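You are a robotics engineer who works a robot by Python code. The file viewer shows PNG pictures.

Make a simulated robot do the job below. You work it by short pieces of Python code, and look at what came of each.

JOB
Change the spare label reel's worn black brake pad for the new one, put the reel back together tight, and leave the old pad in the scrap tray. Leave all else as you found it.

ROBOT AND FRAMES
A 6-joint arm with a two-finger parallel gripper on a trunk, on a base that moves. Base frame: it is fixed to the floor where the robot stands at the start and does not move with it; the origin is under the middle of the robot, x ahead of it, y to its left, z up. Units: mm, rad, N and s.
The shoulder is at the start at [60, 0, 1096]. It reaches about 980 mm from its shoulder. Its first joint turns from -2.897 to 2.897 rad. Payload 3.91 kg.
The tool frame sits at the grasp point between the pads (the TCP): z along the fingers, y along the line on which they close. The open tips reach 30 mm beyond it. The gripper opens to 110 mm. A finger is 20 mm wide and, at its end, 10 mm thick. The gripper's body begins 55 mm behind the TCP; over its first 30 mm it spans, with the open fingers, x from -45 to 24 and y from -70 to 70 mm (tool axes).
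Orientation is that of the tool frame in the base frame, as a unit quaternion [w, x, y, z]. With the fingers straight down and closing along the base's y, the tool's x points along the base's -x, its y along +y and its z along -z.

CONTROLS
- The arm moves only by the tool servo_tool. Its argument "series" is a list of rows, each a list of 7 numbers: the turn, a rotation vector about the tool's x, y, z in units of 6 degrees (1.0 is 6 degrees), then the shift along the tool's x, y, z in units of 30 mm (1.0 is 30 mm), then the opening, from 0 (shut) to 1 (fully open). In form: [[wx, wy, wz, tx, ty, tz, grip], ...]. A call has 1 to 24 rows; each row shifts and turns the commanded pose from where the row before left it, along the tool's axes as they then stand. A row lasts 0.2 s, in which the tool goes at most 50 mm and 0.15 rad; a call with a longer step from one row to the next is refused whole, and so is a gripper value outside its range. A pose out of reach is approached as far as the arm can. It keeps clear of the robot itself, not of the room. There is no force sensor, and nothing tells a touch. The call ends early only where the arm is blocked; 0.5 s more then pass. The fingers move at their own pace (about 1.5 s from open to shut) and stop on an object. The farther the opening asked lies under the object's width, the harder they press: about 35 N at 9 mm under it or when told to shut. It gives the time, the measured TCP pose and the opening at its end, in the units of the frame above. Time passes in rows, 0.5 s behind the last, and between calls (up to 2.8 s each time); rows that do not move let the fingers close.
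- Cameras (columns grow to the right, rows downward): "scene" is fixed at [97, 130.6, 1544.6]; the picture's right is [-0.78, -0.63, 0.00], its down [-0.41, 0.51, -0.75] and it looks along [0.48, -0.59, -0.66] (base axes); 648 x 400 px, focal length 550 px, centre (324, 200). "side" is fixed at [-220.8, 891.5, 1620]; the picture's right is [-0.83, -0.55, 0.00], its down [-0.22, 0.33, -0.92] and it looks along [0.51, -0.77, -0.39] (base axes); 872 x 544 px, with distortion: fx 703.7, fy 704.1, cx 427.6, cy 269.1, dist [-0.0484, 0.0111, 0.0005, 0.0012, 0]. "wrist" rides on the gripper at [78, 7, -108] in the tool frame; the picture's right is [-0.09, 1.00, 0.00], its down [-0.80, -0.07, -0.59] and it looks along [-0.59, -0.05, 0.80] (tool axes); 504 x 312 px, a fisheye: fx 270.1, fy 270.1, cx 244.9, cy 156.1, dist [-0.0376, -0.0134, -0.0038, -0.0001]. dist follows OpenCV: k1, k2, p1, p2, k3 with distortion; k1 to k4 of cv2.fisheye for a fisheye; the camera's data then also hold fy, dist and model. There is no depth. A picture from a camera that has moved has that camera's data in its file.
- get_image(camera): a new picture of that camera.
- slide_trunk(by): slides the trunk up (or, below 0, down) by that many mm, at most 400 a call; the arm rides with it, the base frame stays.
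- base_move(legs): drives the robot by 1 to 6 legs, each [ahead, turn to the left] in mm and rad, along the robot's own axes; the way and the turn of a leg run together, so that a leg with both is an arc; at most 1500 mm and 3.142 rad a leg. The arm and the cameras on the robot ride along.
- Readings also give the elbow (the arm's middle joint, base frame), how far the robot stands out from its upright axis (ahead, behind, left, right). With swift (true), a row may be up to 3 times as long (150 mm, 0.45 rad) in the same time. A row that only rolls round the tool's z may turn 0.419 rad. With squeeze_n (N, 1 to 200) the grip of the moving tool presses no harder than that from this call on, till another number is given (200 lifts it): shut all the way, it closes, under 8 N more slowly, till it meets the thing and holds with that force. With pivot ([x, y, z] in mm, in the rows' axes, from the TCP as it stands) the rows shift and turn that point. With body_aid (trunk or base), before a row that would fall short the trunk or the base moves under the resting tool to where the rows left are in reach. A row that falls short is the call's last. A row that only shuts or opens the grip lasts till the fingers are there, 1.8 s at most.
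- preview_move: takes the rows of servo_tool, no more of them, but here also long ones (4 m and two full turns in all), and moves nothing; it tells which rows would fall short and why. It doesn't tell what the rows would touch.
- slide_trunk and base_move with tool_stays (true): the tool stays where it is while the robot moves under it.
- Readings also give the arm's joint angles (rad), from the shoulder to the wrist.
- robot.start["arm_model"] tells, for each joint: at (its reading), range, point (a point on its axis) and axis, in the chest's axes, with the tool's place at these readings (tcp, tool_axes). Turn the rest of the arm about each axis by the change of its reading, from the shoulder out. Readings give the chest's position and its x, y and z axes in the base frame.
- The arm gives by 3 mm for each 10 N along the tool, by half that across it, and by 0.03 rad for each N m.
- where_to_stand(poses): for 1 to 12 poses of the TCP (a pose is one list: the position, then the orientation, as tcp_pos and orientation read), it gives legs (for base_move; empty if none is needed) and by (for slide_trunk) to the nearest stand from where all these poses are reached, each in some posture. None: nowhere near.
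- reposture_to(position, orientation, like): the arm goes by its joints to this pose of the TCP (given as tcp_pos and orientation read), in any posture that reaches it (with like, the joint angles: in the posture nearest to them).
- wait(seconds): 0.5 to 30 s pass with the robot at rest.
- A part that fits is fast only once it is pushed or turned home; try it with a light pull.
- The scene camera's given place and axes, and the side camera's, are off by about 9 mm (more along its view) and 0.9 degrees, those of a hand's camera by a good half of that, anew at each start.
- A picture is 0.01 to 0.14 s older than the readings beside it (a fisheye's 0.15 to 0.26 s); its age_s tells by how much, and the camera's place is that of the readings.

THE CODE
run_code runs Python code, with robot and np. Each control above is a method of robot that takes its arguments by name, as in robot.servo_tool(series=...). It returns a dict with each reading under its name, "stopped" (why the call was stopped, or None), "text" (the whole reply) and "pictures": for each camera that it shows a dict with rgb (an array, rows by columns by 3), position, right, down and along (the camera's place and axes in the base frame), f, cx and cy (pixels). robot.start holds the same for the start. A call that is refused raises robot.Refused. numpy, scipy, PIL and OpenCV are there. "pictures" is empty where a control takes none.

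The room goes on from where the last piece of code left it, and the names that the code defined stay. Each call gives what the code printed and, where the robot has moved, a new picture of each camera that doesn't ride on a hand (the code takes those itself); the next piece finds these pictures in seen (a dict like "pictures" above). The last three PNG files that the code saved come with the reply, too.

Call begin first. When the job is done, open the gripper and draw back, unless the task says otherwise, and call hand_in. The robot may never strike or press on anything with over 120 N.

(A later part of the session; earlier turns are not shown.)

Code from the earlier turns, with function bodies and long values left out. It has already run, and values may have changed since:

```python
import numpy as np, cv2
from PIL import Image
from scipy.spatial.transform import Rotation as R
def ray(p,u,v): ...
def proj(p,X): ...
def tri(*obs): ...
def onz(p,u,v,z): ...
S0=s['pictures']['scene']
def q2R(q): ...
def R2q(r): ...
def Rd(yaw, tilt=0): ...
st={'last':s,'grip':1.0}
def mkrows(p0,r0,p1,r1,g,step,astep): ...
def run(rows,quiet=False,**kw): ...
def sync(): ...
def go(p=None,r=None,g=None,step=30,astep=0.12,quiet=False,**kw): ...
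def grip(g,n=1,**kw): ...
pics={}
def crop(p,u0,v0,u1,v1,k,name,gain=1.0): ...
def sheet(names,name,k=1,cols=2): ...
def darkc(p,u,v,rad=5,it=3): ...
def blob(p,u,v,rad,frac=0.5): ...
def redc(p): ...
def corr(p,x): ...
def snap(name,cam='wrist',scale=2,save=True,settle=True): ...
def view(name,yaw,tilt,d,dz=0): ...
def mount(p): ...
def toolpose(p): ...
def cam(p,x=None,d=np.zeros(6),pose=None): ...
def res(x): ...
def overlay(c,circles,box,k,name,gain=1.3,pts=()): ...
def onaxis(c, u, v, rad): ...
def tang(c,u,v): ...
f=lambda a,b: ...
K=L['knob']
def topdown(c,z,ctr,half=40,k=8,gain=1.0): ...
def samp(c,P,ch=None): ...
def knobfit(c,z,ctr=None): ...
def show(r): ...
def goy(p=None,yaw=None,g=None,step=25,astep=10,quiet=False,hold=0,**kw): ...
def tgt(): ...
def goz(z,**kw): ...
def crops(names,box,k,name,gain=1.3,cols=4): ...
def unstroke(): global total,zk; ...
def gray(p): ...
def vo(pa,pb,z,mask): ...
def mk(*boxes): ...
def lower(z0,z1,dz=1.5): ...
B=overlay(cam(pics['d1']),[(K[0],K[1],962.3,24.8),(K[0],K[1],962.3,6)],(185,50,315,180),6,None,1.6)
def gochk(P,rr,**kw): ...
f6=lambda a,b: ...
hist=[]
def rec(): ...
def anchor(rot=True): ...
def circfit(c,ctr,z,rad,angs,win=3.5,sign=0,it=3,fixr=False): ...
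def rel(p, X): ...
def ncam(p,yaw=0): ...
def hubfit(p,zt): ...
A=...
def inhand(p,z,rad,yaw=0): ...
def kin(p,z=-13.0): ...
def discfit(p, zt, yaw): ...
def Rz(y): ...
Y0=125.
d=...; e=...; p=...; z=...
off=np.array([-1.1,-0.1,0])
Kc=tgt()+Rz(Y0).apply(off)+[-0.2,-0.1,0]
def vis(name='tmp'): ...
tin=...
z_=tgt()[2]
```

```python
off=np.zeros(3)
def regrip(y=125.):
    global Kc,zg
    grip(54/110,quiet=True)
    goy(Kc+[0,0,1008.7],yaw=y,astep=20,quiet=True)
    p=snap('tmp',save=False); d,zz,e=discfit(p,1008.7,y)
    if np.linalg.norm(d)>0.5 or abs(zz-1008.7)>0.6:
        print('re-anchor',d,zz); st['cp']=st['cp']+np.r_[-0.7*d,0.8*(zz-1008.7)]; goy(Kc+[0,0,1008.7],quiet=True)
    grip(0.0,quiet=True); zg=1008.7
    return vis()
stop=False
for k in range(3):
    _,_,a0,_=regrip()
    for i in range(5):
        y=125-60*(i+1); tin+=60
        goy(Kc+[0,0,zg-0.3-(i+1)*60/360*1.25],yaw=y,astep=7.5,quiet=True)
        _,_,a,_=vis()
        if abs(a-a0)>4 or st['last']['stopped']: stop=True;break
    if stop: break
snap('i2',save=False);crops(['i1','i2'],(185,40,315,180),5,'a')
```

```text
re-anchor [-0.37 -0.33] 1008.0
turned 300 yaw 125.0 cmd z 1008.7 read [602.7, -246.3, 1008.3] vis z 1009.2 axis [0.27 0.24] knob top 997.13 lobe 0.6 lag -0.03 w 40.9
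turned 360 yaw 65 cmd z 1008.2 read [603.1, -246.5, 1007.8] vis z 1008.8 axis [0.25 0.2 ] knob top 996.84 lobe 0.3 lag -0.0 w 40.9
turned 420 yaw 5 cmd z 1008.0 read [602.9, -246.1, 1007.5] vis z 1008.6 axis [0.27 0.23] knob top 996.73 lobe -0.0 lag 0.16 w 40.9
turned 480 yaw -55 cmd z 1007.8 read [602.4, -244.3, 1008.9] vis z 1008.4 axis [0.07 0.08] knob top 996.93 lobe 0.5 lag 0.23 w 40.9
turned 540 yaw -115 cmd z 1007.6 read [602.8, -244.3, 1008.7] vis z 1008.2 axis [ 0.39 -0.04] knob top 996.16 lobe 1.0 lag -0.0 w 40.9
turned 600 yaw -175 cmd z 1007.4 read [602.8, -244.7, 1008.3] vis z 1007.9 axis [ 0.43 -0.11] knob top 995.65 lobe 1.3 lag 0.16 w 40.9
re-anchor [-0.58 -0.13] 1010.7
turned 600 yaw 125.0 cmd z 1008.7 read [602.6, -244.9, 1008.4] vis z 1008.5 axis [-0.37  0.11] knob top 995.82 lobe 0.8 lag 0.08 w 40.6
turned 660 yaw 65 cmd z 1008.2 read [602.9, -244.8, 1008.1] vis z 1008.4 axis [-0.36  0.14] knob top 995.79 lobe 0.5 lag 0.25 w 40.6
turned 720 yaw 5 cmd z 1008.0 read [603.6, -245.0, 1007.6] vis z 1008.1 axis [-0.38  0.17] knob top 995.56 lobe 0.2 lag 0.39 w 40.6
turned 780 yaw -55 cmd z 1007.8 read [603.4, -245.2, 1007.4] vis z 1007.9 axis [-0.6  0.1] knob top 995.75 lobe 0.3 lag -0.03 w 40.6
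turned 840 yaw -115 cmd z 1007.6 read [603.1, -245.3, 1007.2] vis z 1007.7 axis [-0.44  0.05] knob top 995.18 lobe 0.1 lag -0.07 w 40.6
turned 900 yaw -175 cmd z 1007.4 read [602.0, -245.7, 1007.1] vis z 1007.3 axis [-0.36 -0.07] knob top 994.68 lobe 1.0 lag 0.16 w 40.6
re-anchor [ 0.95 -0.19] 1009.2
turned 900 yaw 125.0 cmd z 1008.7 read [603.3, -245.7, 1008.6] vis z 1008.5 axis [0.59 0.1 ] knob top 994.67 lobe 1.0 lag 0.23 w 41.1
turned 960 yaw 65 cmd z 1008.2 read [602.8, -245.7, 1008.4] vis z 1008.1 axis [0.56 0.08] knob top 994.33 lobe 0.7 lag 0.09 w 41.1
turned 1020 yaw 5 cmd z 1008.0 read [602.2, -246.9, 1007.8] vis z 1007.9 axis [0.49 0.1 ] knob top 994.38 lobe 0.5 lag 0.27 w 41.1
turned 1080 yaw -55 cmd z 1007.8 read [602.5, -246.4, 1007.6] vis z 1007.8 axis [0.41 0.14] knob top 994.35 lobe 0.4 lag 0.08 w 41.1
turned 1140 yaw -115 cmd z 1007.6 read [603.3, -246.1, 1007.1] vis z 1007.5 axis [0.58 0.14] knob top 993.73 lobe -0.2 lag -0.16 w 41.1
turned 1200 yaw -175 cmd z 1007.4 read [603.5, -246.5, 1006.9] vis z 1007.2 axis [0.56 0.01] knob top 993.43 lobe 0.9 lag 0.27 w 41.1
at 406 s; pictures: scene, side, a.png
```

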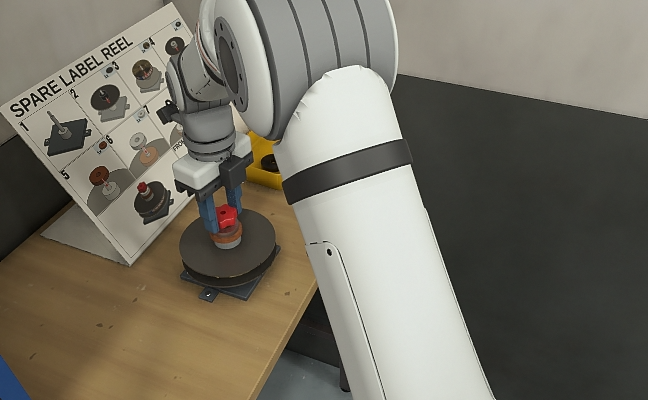

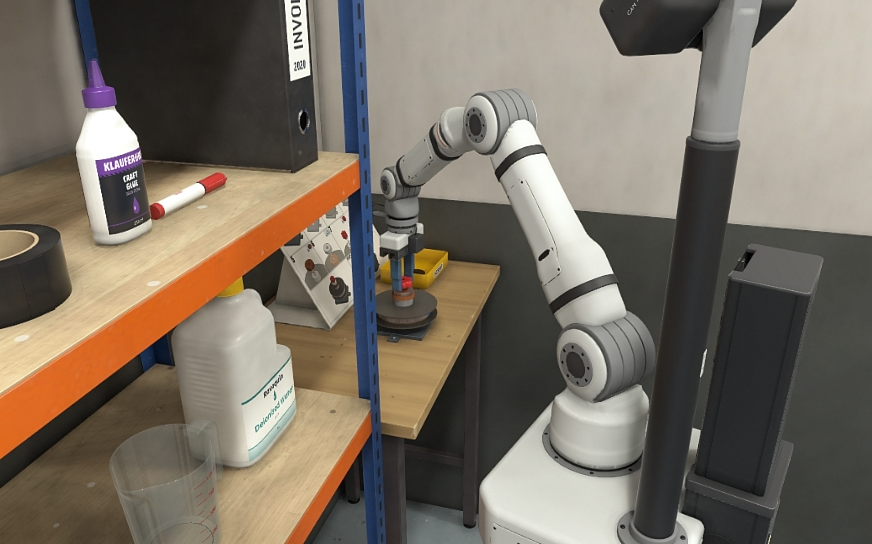

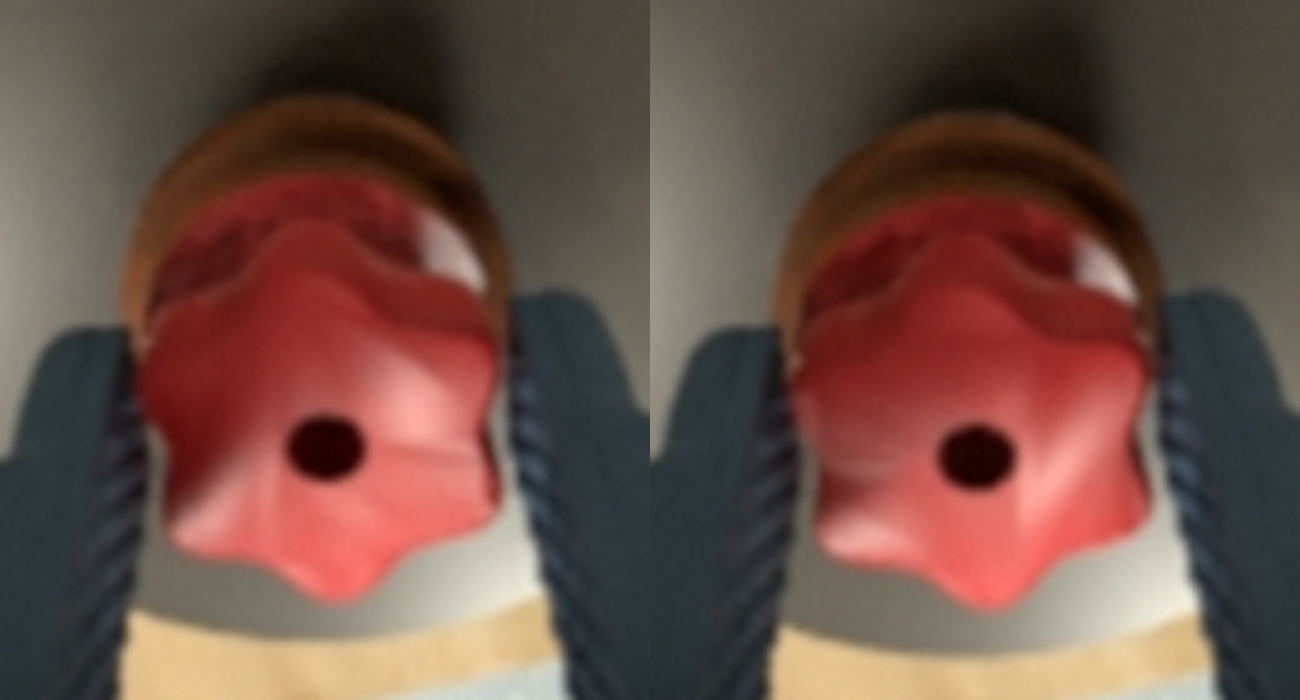

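```python
_,_,a0,_=regrip(); t0=tin
for i in range(25):
    y=125-12*(i+1); tin+=12
    goy(Kc+[0,0,zg-0.3-(i+1)*12/360*1.25],yaw=y,astep=4,quiet=True)
    _,_,a,_=vis('i3')
    lag=np.degrees((q2R(st['last']['orientation'])*st['cR'].inv()).as_rotvec())[2]
    if abs(a-a0)>3 or lag>1.0 or st['last']['stopped']: break
crops(['i2','i3'],(185,40,315,180),5,'a')
```

```text
turned 1200 yaw 125.0 cmd z 1008.7 read [602.6, -245.7, 1010.0] vis z 1009.8 axis [0.19 0.06] knob top 994.29 lobe 1.2 lag 0.33 w 40.8
turned 1212 yaw 113 cmd z 1008.4 read [602.5, -245.7, 1009.9] vis z 1009.6 axis [0.19 0.04] knob top 994.05 lobe 1.2 lag 0.1 w 40.8
turned 1224 yaw 101 cmd z 1008.3 read [602.4, -245.7, 1009.9] vis z 1009.5 axis [0.29 0.09] knob top 993.72 lobe 1.3 lag 0.03 w 40.8
turned 1236 yaw 89 cmd z 1008.3 read [602.3, -245.7, 1009.8] vis z 1009.4 axis [0.12 0.09] knob top 993.94 lobe 1.3 lag 0.19 w 40.8
turned 1248 yaw 77 cmd z 1008.2 read [602.2, -245.7, 1009.8] vis z 1009.4 axis [ 0.13 -0.01] knob top 993.93 lobe 1.0 lag -0.07 w 40.8
turned 1260 yaw 65 cmd z 1008.2 read [602.1, -245.7, 1009.7] vis z 1009.5 axis [0.27 0.05] knob top 993.76 lobe 1.1 lag 0.09 w 40.8
turned 1272 yaw 53 cmd z 1008.2 read [601.2, -245.9, 1009.4] vis z 1009.4 axis [0.32 0.03] knob top 993.61 lobe 1.1 lag -0.02 w 40.8
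turned 1284 yaw 41 cmd z 1008.1 read [601.2, -245.9, 1009.4] vis z 1009.4 axis [0.32 0.02] knob top 993.65 lobe 1.3 lag 0.11 w 40.8
turned 1296 yaw 29 cmd z 1008.1 read [601.1, -245.8, 1009.3] vis z 1009.3 axis [0.28 0.05] knob top 993.64 lobe 1.3 lag -0.15 w 40.8
turned 1308 yaw 17 cmd z 1008.0 read [601.1, -245.7, 1009.3] vis z 1009.3 axis [0.22 0.05] knob top 993.77 lobe 1.1 lag -0.09 w 40.8
turned 1320 yaw 5 cmd z 1008.0 read [601.1, -245.6, 1009.2] vis z 1009.2 axis [0.32 0.03] knob top 993.48 lobe 0.9 lag 0.16 w 40.8
turned 1332 yaw -7 cmd z 1007.9 read [601.1, -245.5, 1009.2] vis z 1009.2 axis [0.39 0.03] knob top 993.34 lobe 0.9 lag 0.12 w 40.8
turned 1344 yaw -19 cmd z 1007.9 read [601.2, -245.4, 1009.2] vis z 1009.2 axis [0.39 0.05] knob top 993.35 lobe 0.6 lag 0.11 w 40.8
turned 1356 yaw -31 cmd z 1007.9 read [602.1, -245.5, 1008.5] vis z 1009.1 axis [0.37 0.06] knob top 993.23 lobe 0.4 lag 0.04 w 40.8
turned 1368 yaw -43 cmd z 1007.8 read [602.1, -245.5, 1008.5] vis z 1009.1 axis [0.35 0.04] knob top 993.26 lobe 0.6 lag 0.29 w 40.8
turned 1380 yaw -55 cmd z 1007.8 read [602.2, -245.4, 1008.5] vis z 1009.2 axis [0.29 0.01] knob top 993.48 lobe 0.7 lag 0.38 w 40.8
turned 1392 yaw -67 cmd z 1007.7 read [602.3, -245.4, 1008.4] vis z 1009.0 axis [0.43 0.1 ] knob top 993.07 lobe 0.3 lag 0.26 w 40.8
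turned 1404 yaw -79 cmd z 1007.7 read [602.4, -245.4, 1008.4] vis z 1009.0 axis [0.5  0.13] knob top 992.98 lobe 0.5 lag 0.45 w 40.8
turned 1416 yaw -91 cmd z 1007.6 read [602.5, -245.4, 1008.3] vis z 1008.9 axis [0.63 0.12] knob top 992.52 lobe 1.4 lag 0.19 w 40.8
turned 1428 yaw -103 cmd z 1007.6 read [602.6, -245.4, 1008.3] vis z 1008.9 axis [0.54 0.06] knob top 992.7 lobe 0.3 lag 0.09 w 40.8
turned 1440 yaw -115 cmd z 1007.6 read [602.6, -245.5, 1008.3] vis z 1008.9 axis [0.49 0.08] knob top 992.82 lobe 0.1 lag 0.09 w 40.8
turned 1452 yaw -127 cmd z 1007.5 read [602.9, -245.3, 1009.0] vis z 1008.9 axis [0.5  0.05] knob top 992.81 lobe -0.1 lag 0.23 w 40.8
turned 1464 yaw -139 cmd z 1007.5 read [603.0, -245.4, 1009.0] vis z 1008.9 axis [0.39 0.1 ] knob top 992.97 lobe 0.5 lag 0.07 w 40.8
turned 1476 yaw -151 cmd z 1007.4 read [603.0, -245.4, 1009.0] vis z 1008.9 axis [0.51 0.05] knob top 992.88 lobe 0.7 lag 0.07 w 40.8
turned 1488 yaw -163 cmd z 1007.4 read [603.0, -245.5, 1009.0] vis z 1008.8 axis [0.37 0.  ] knob top 992.94 lobe 0.5 lag 0.25 w 40.8
turned 1500 yaw -175 cmd z 1007.4 read [603.0, -245.6, 1008.9] vis z 1008.6 axis [ 0.45 -0.05] knob top 992.63 lobe 0.7 lag 0.16 w 40.8
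at 450 s; pictures: scene, side, a.png
```

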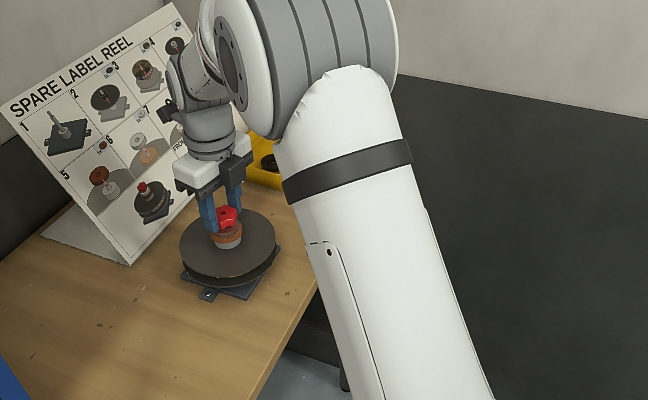

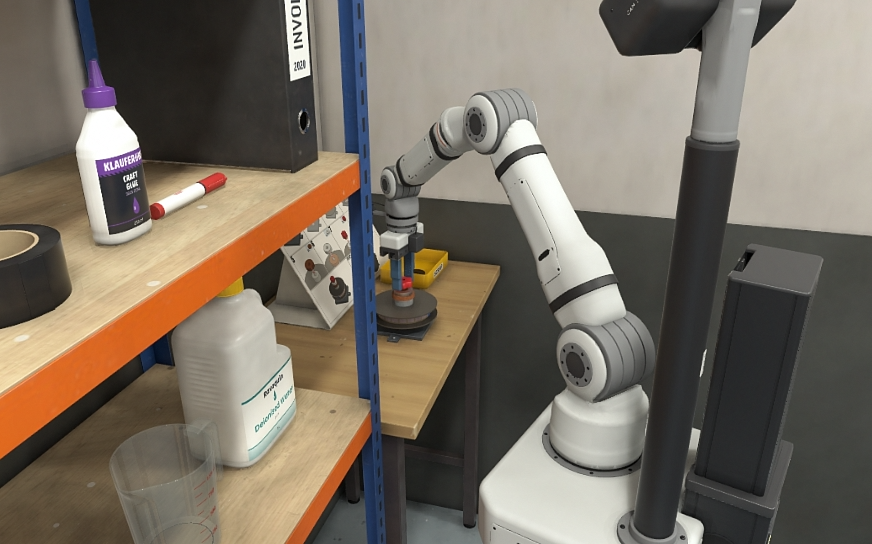

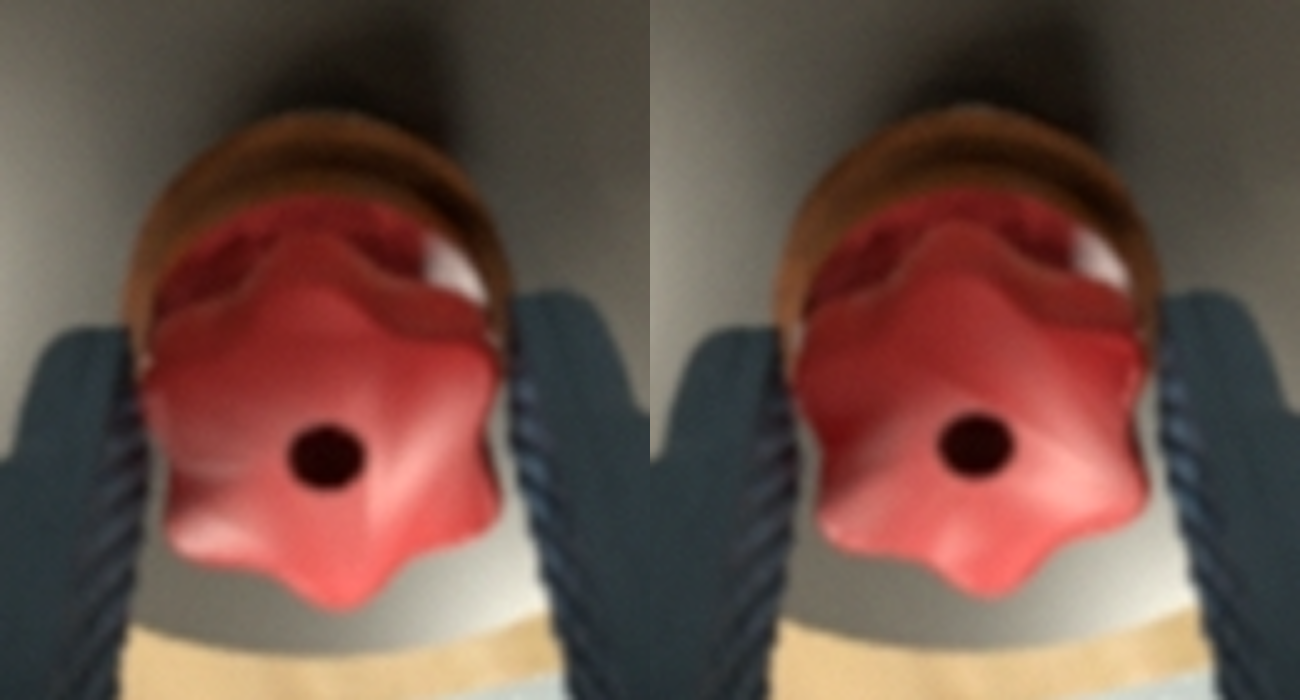

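```python
_,_,a0,_=regrip(); t0=tin
for i in range(30):
    y=125-10*(i+1); tin+=10
    goy(Kc+[0,0,zg-0.3-(i+1)*10/360*1.25],yaw=y,astep=3.4,quiet=True)
    _,_,a,_=vis('i4')
    lag=np.degrees((q2R(st['last']['orientation'])*st['cR'].inv()).as_rotvec())[2]
    if abs(a-a0)>3 or lag>1.0 or st['last']['stopped']: break
crops(['i3','i4'],(185,40,315,180),5,'a')
```

```text
re-anchor [-0.33  0.04] 1010.4
turned 1500 yaw 125.0 cmd z 1008.7 read [602.1, -246.5, 1008.2] vis z 1009.0 axis [-0.15  0.06] knob top 993.51 lobe 1.7 lag 0.08 w 40.7
turned 1510 yaw 115 cmd z 1008.4 read [602.1, -246.5, 1008.2] vis z 1008.8 axis [-0.18  0.03] knob top 993.31 lobe 1.7 lag 0.42 w 40.7
turned 1520 yaw 105 cmd z 1008.3 read [602.1, -246.5, 1008.1] vis z 1008.7 axis [-0.06  0.08] knob top 992.97 lobe 1.4 lag 0.53 w 40.7
turned 1530 yaw 95 cmd z 1008.3 read [602.0, -246.5, 1008.1] vis z 1008.7 axis [-0.21  0.11] knob top 993.2 lobe 1.3 lag 0.51 w 40.7
turned 1540 yaw 85 cmd z 1008.3 read [602.0, -246.5, 1008.1] vis z 1008.7 axis [-0.18  0.12] knob top 993.17 lobe 0.7 lag 0.54 w 40.7
turned 1550 yaw 75 cmd z 1008.2 read [602.0, -246.5, 1008.1] vis z 1008.8 axis [-0.18  0.06] knob top 993.24 lobe 2.5 lag 0.94 w 40.6
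turned 1560 yaw 65 cmd z 1008.2 read [602.0, -246.4, 1008.1] vis z 1008.7 axis [-0.1 -0.1] knob top 992.87 lobe 13.6 lag 0.92 w 40.1
at 467 s; pictures: scene, side, a.png
```

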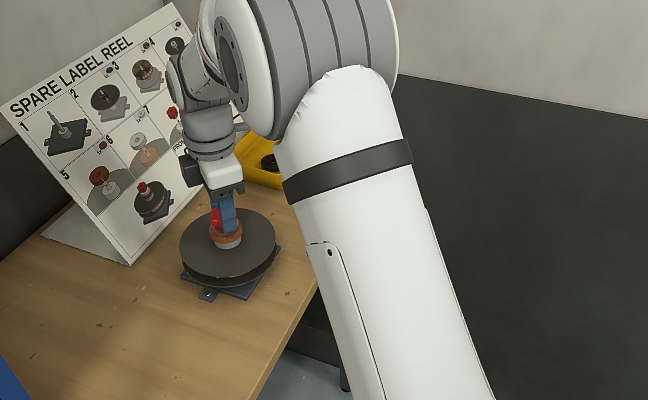

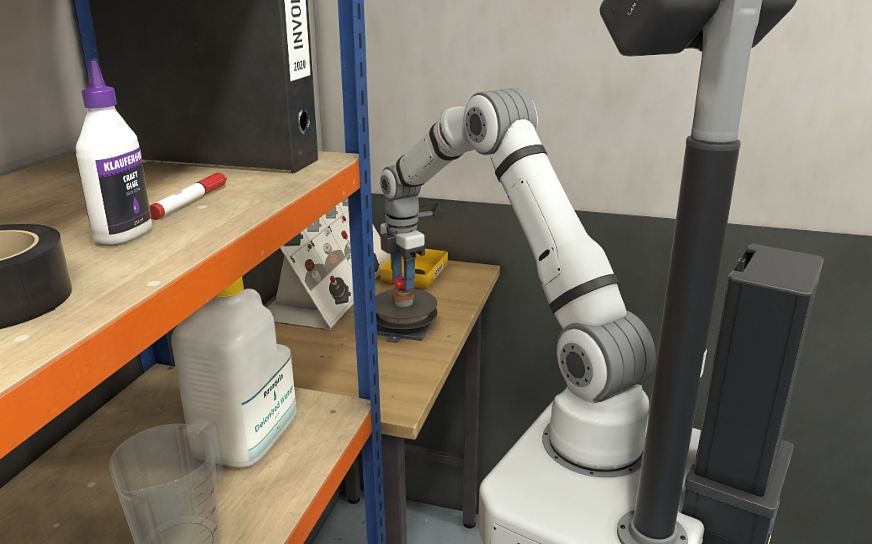

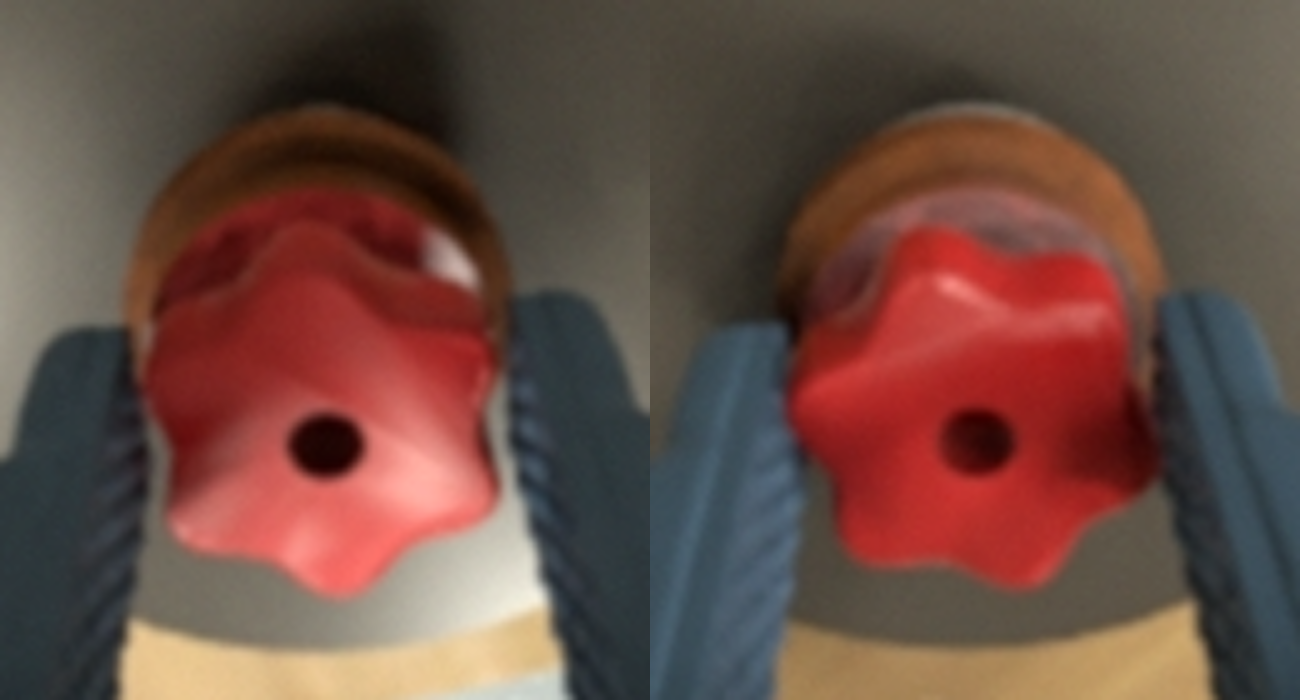

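```python
goy(yaw=55,astep=2.5,quiet=True); tin+=10; vis('i5')
grip(60/110); goz(1060,step=10); grip(1.0)
goy([590,-250,1075],yaw=20)
view('t8',35,-50,70); view('t9',35,-55,25,-3)
A=cv2.resize(np.clip(pics['t4']['rgb'][10:150,180:320]*1.4,0,255).astype(np.uint8),None,fx=6,fy=6,interpolation=cv2.INTER_CUBIC)
B=cv2.resize(np.clip(pics['t9']['rgb'][10:150,180:320]*1.4,0,255).astype(np.uint8),None,fx=6,fy=6,interpolation=cv2.INTER_CUBIC)
Image.fromarray(np.hstack([A,B])[::-1,::-1]).save('a.png')
```

```text
turned 1570 yaw 55 cmd z 1008.2 read [602.1, -246.4, 1008.3] vis z 1009.0 axis [ 0.03 -0.24] knob top 992.69 lobe 23.9 lag 1.46 w 40.4
t 469.7 pos [602.4, -246.0, 1007.7] yaw cmd 55 w 59.8 dcmd [ 0.5  0.6 -1.3] [-0.05  0.1  -0.08] j6 -1.386 
t 471.5 pos [602.4, -245.0, 1059.2] yaw cmd 55 w 59.8 dcmd [ 0.5  1.6 -1.6] [0.1  0.05 0.03] j6 -1.386 
t 472.7 pos [602.0, -245.5, 1059.4] yaw cmd 55 w 110.3 dcmd [ 0.1  1.1 -1.4] [ 0.26 -0.25 -0.08] j6 -1.393 
Traceback (most recent call last):
  File "code57", line 4, in <module>
    goy([590,-250,1075],yaw=20)
    ~~~^^^^^^^^^^^^^^^^^^^^^^^^
  File "code15", line 16, in goy
    return run(rows,quiet,**kw)
  File "code4", line 25, in run
    r=robot.servo_tool(series=ch,**kw)
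Refused: row 1 steps farther than a row can; nothing moved
at 473 s; pictures: scene, side
```

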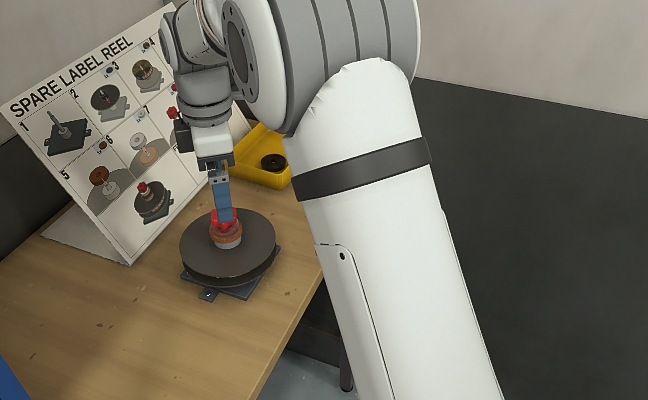

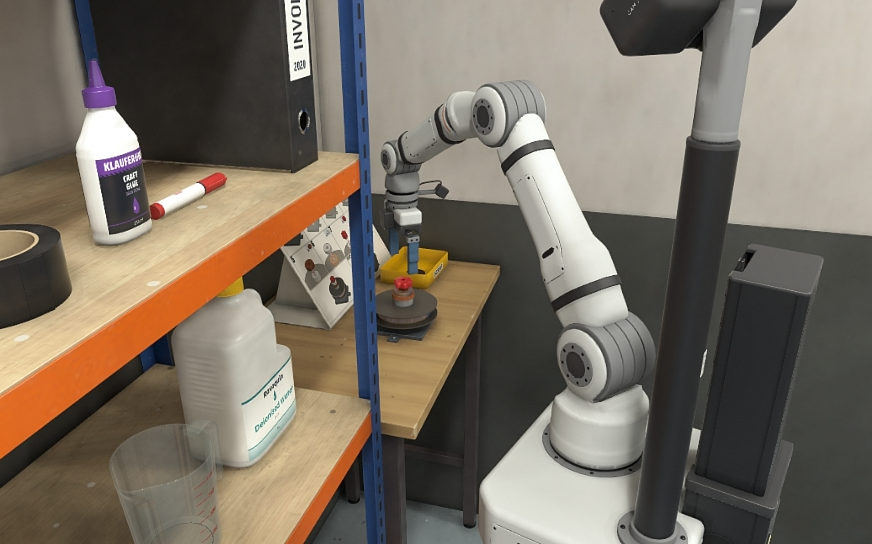

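```python
st['yaw']=55
goy([590,-250,1075],yaw=20,astep=6)
view('t8',35,-50,70); view('t9',35,-55,25,-3)
A=cv2.resize(np.clip(pics['t4']['rgb'][10:150,180:320]*1.4,0,255).astype(np.uint8),None,fx=6,fy=6,interpolation=cv2.INTER_CUBIC)
B=cv2.resize(np.clip(pics['t9']['rgb'][10:150,180:320]*1.4,0,255).astype(np.uint8),None,fx=6,fy=6,interpolation=cv2.INTER_CUBIC)
Image.fromarray(np.hstack([A,B])[::-1,::-1]).save('a.png')
```

```text
t 474.3 pos [590.8, -249.7, 1074.8] yaw cmd 20 w 110.3 dcmd [ 1.6  0.3 -1. ] [-0.05 -0.36  0.28] j6 -0.796 
t 476.7 pos [557.9, -277.0, 1037.5] yaw cmd 20 w 110.3 dcmd [-0.6 -0.3 -0.6] [-0.29 -0.21  0.15] j6 -2.208 
t 477.9 pos [586.9, -257.6, 1003.1] yaw cmd 20 w 110.3 dcmd [ 1.3  0.1 -1.4] [0.23 0.12 0.04] j6 -2.335
at 478 s; pictures: scene, side, a.png
```

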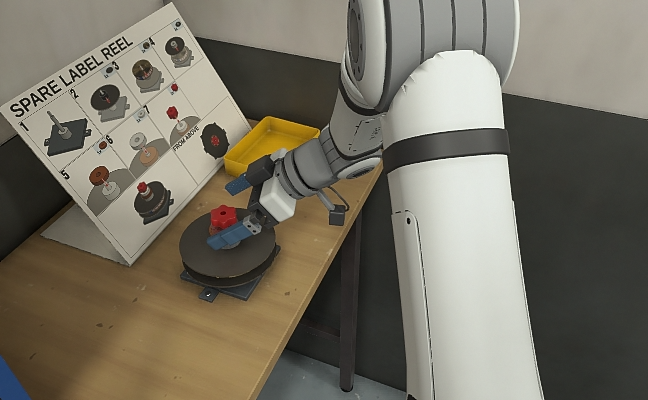

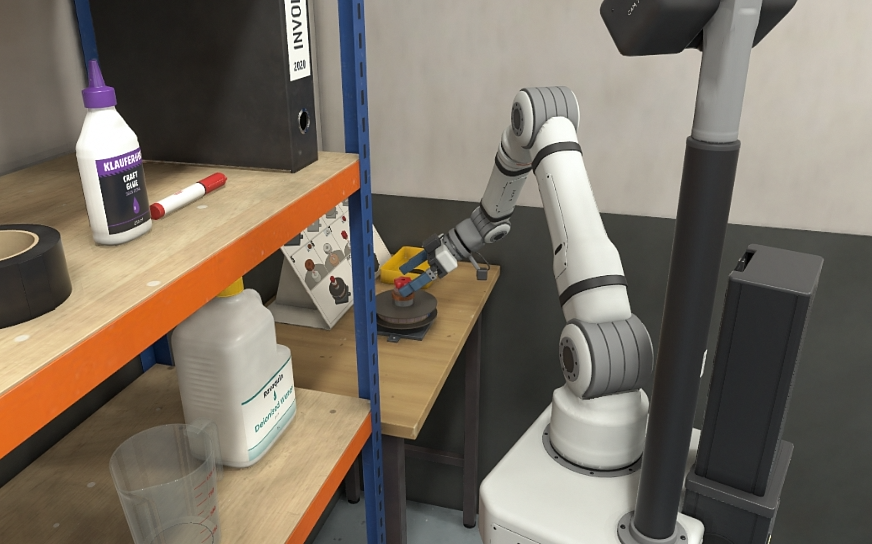

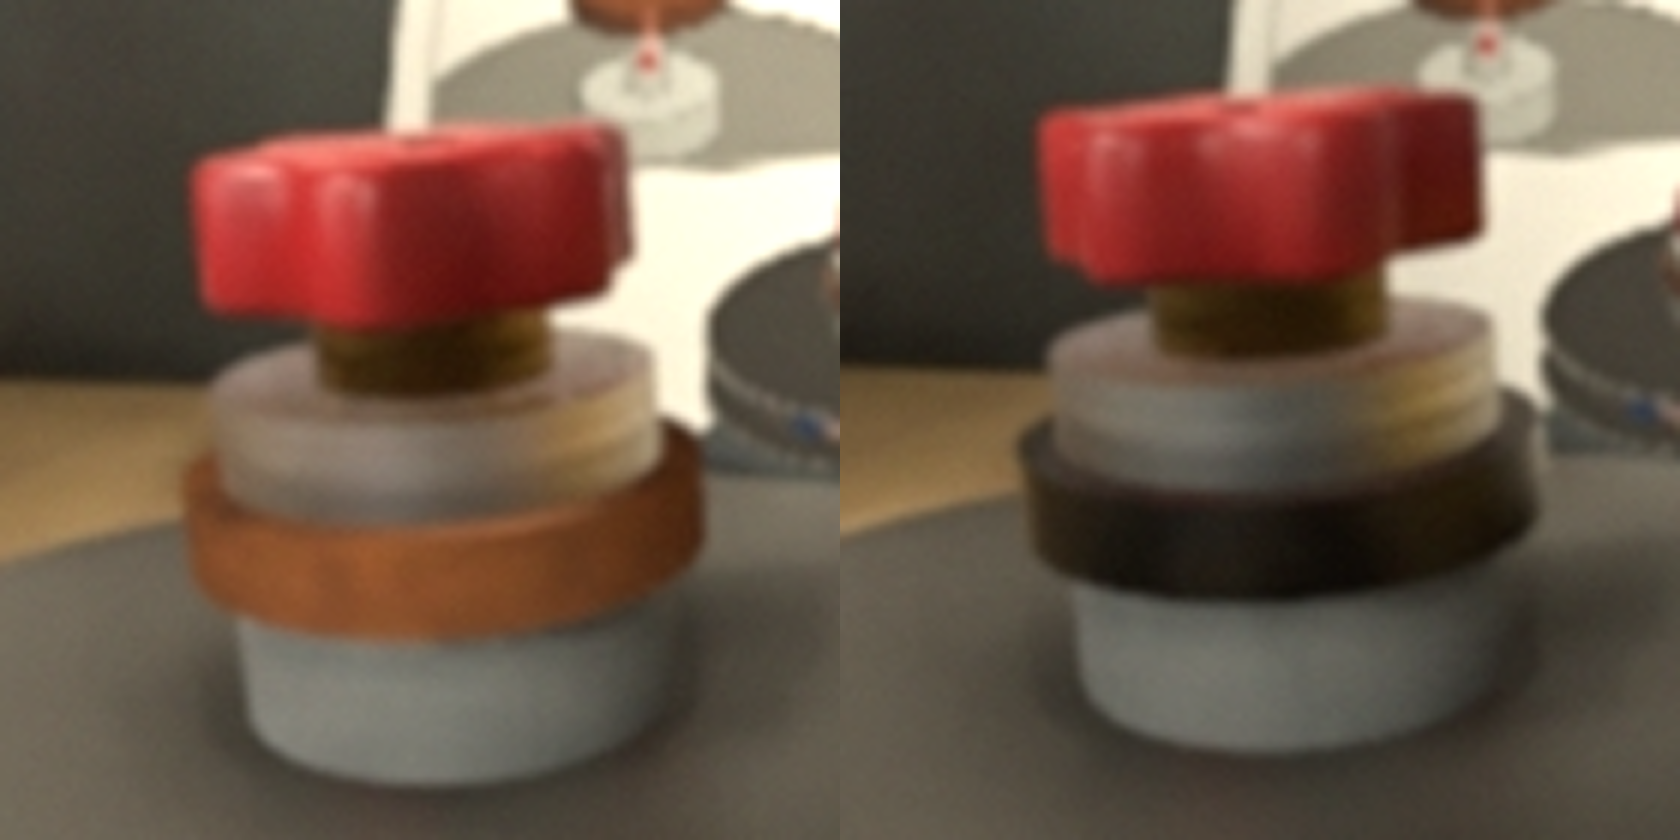

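```python
go(K-st['cR'].apply([0,0,90]))
gochk([560,-250,1110],Rd(0))
gochk([400,-330,1170],Rd(0),step=30)
gochk([240,-400,1193],Rd(0),step=30)
p=snap('end',cam='scene',save=False)
Image.fromarray(np.hstack([S0['rgb'][:,:400],p['rgb'][:,:400]])).resize((1600,800),Image.LANCZOS).save('a.png')
print(st['last']['text'])
```

```text
t 479.5 pos [542.3, -287.8, 1043.7] yaw cmd 20 w 110.3 dcmd [ 0.3  0.4 -1. ] [ 0.14  0.09 -0.01] j6 -2.283 
t 483.0 pos [559.9, -250.0, 1110.2] yaw cmd 20 w 110.3 dcmd [ 0.7 -0.  -0.6] [-0.23 -0.23  0.23] j6 -0.466 
t 484.9 pos [399.7, -330.1, 1171.2] yaw cmd 20 w 110.3 dcmd [ 0.5 -0.1  0.4] [-0.11 -0.46  0.23] j6 -0.778 
t 486.6 pos [238.2, -400.2, 1192.2] yaw cmd 20 w 110.3 dcmd [-1.  -0.2 -1.6] [-0.11 -0.46  0.23] j6 -1.161 
time_s: 487.1
tcp_pos: [238.5, -400.0, 1192.2]
orientation: [0.002, -0.002, 1.0, -0.001]
width: 110.3
joint angles: [1.152, 0.098, 0.0, 1.824, 0.003, 1.215, -1.157]
elbow: [93.4, -68.9, 1491.6]
trunk travel left (down, up): [-521.0, 89.0]
robot x, y, heading: [3.2, 1.6, -0.001]
stands out: [290.0, 260.0, 263.0, 470.0]
chest position: [0.1, 0.5, 1095.3]
chest axes: [[1.0, 0.0001, 0.0], [-0.0001, 1.0, 0.0], [0.0, 0.0, 1.0]]
at 487 s; pictures: scene, side, a.png
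```

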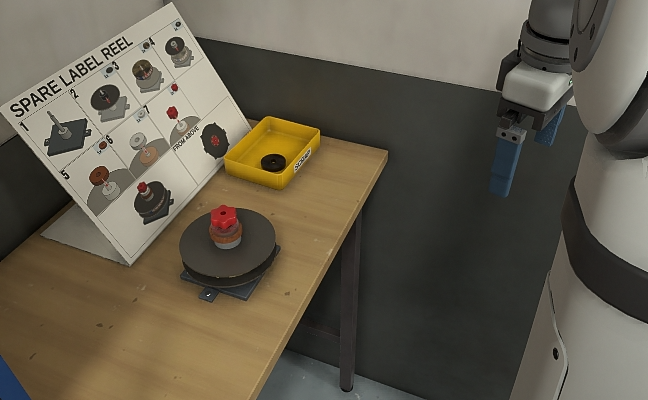

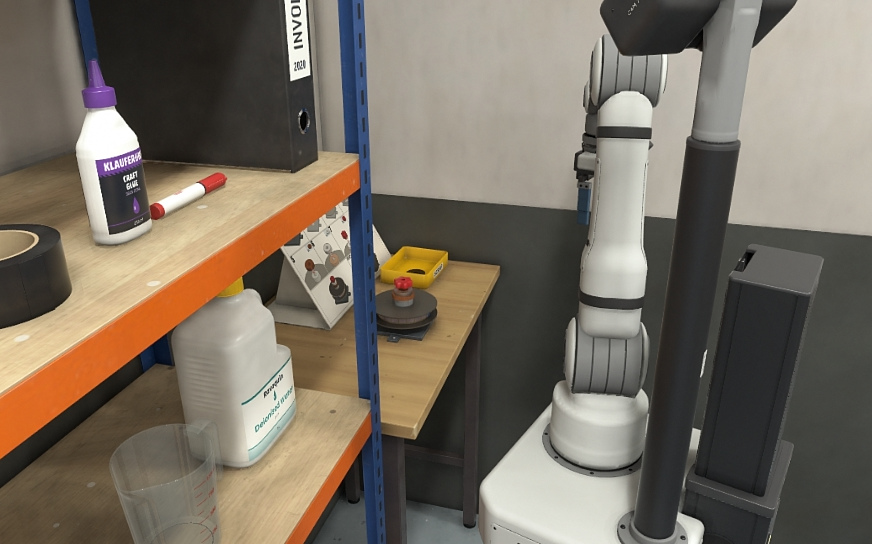

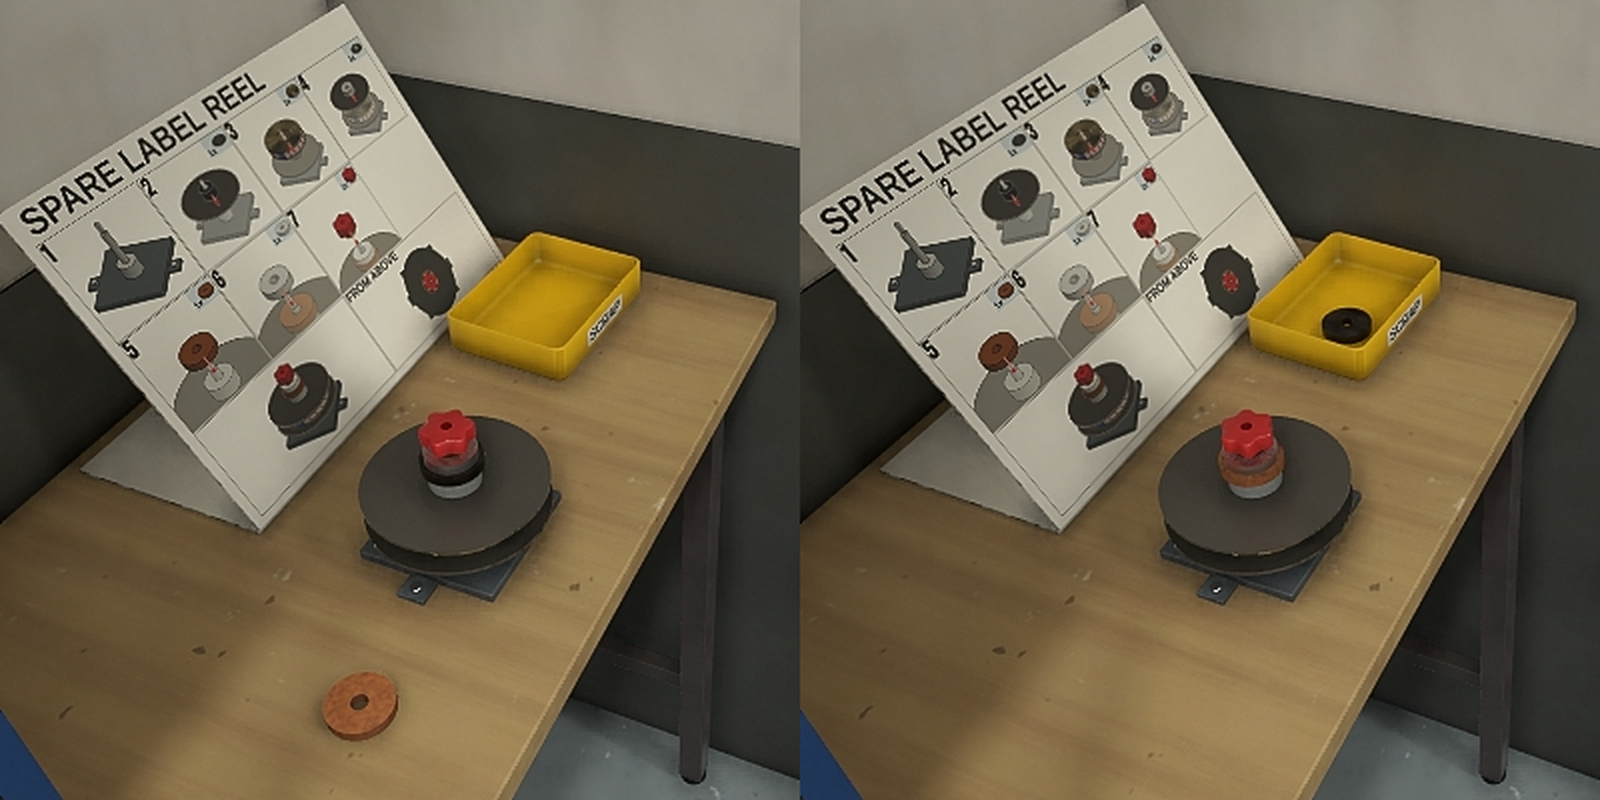

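Request:
hand_in()

```text
Handed in.
```

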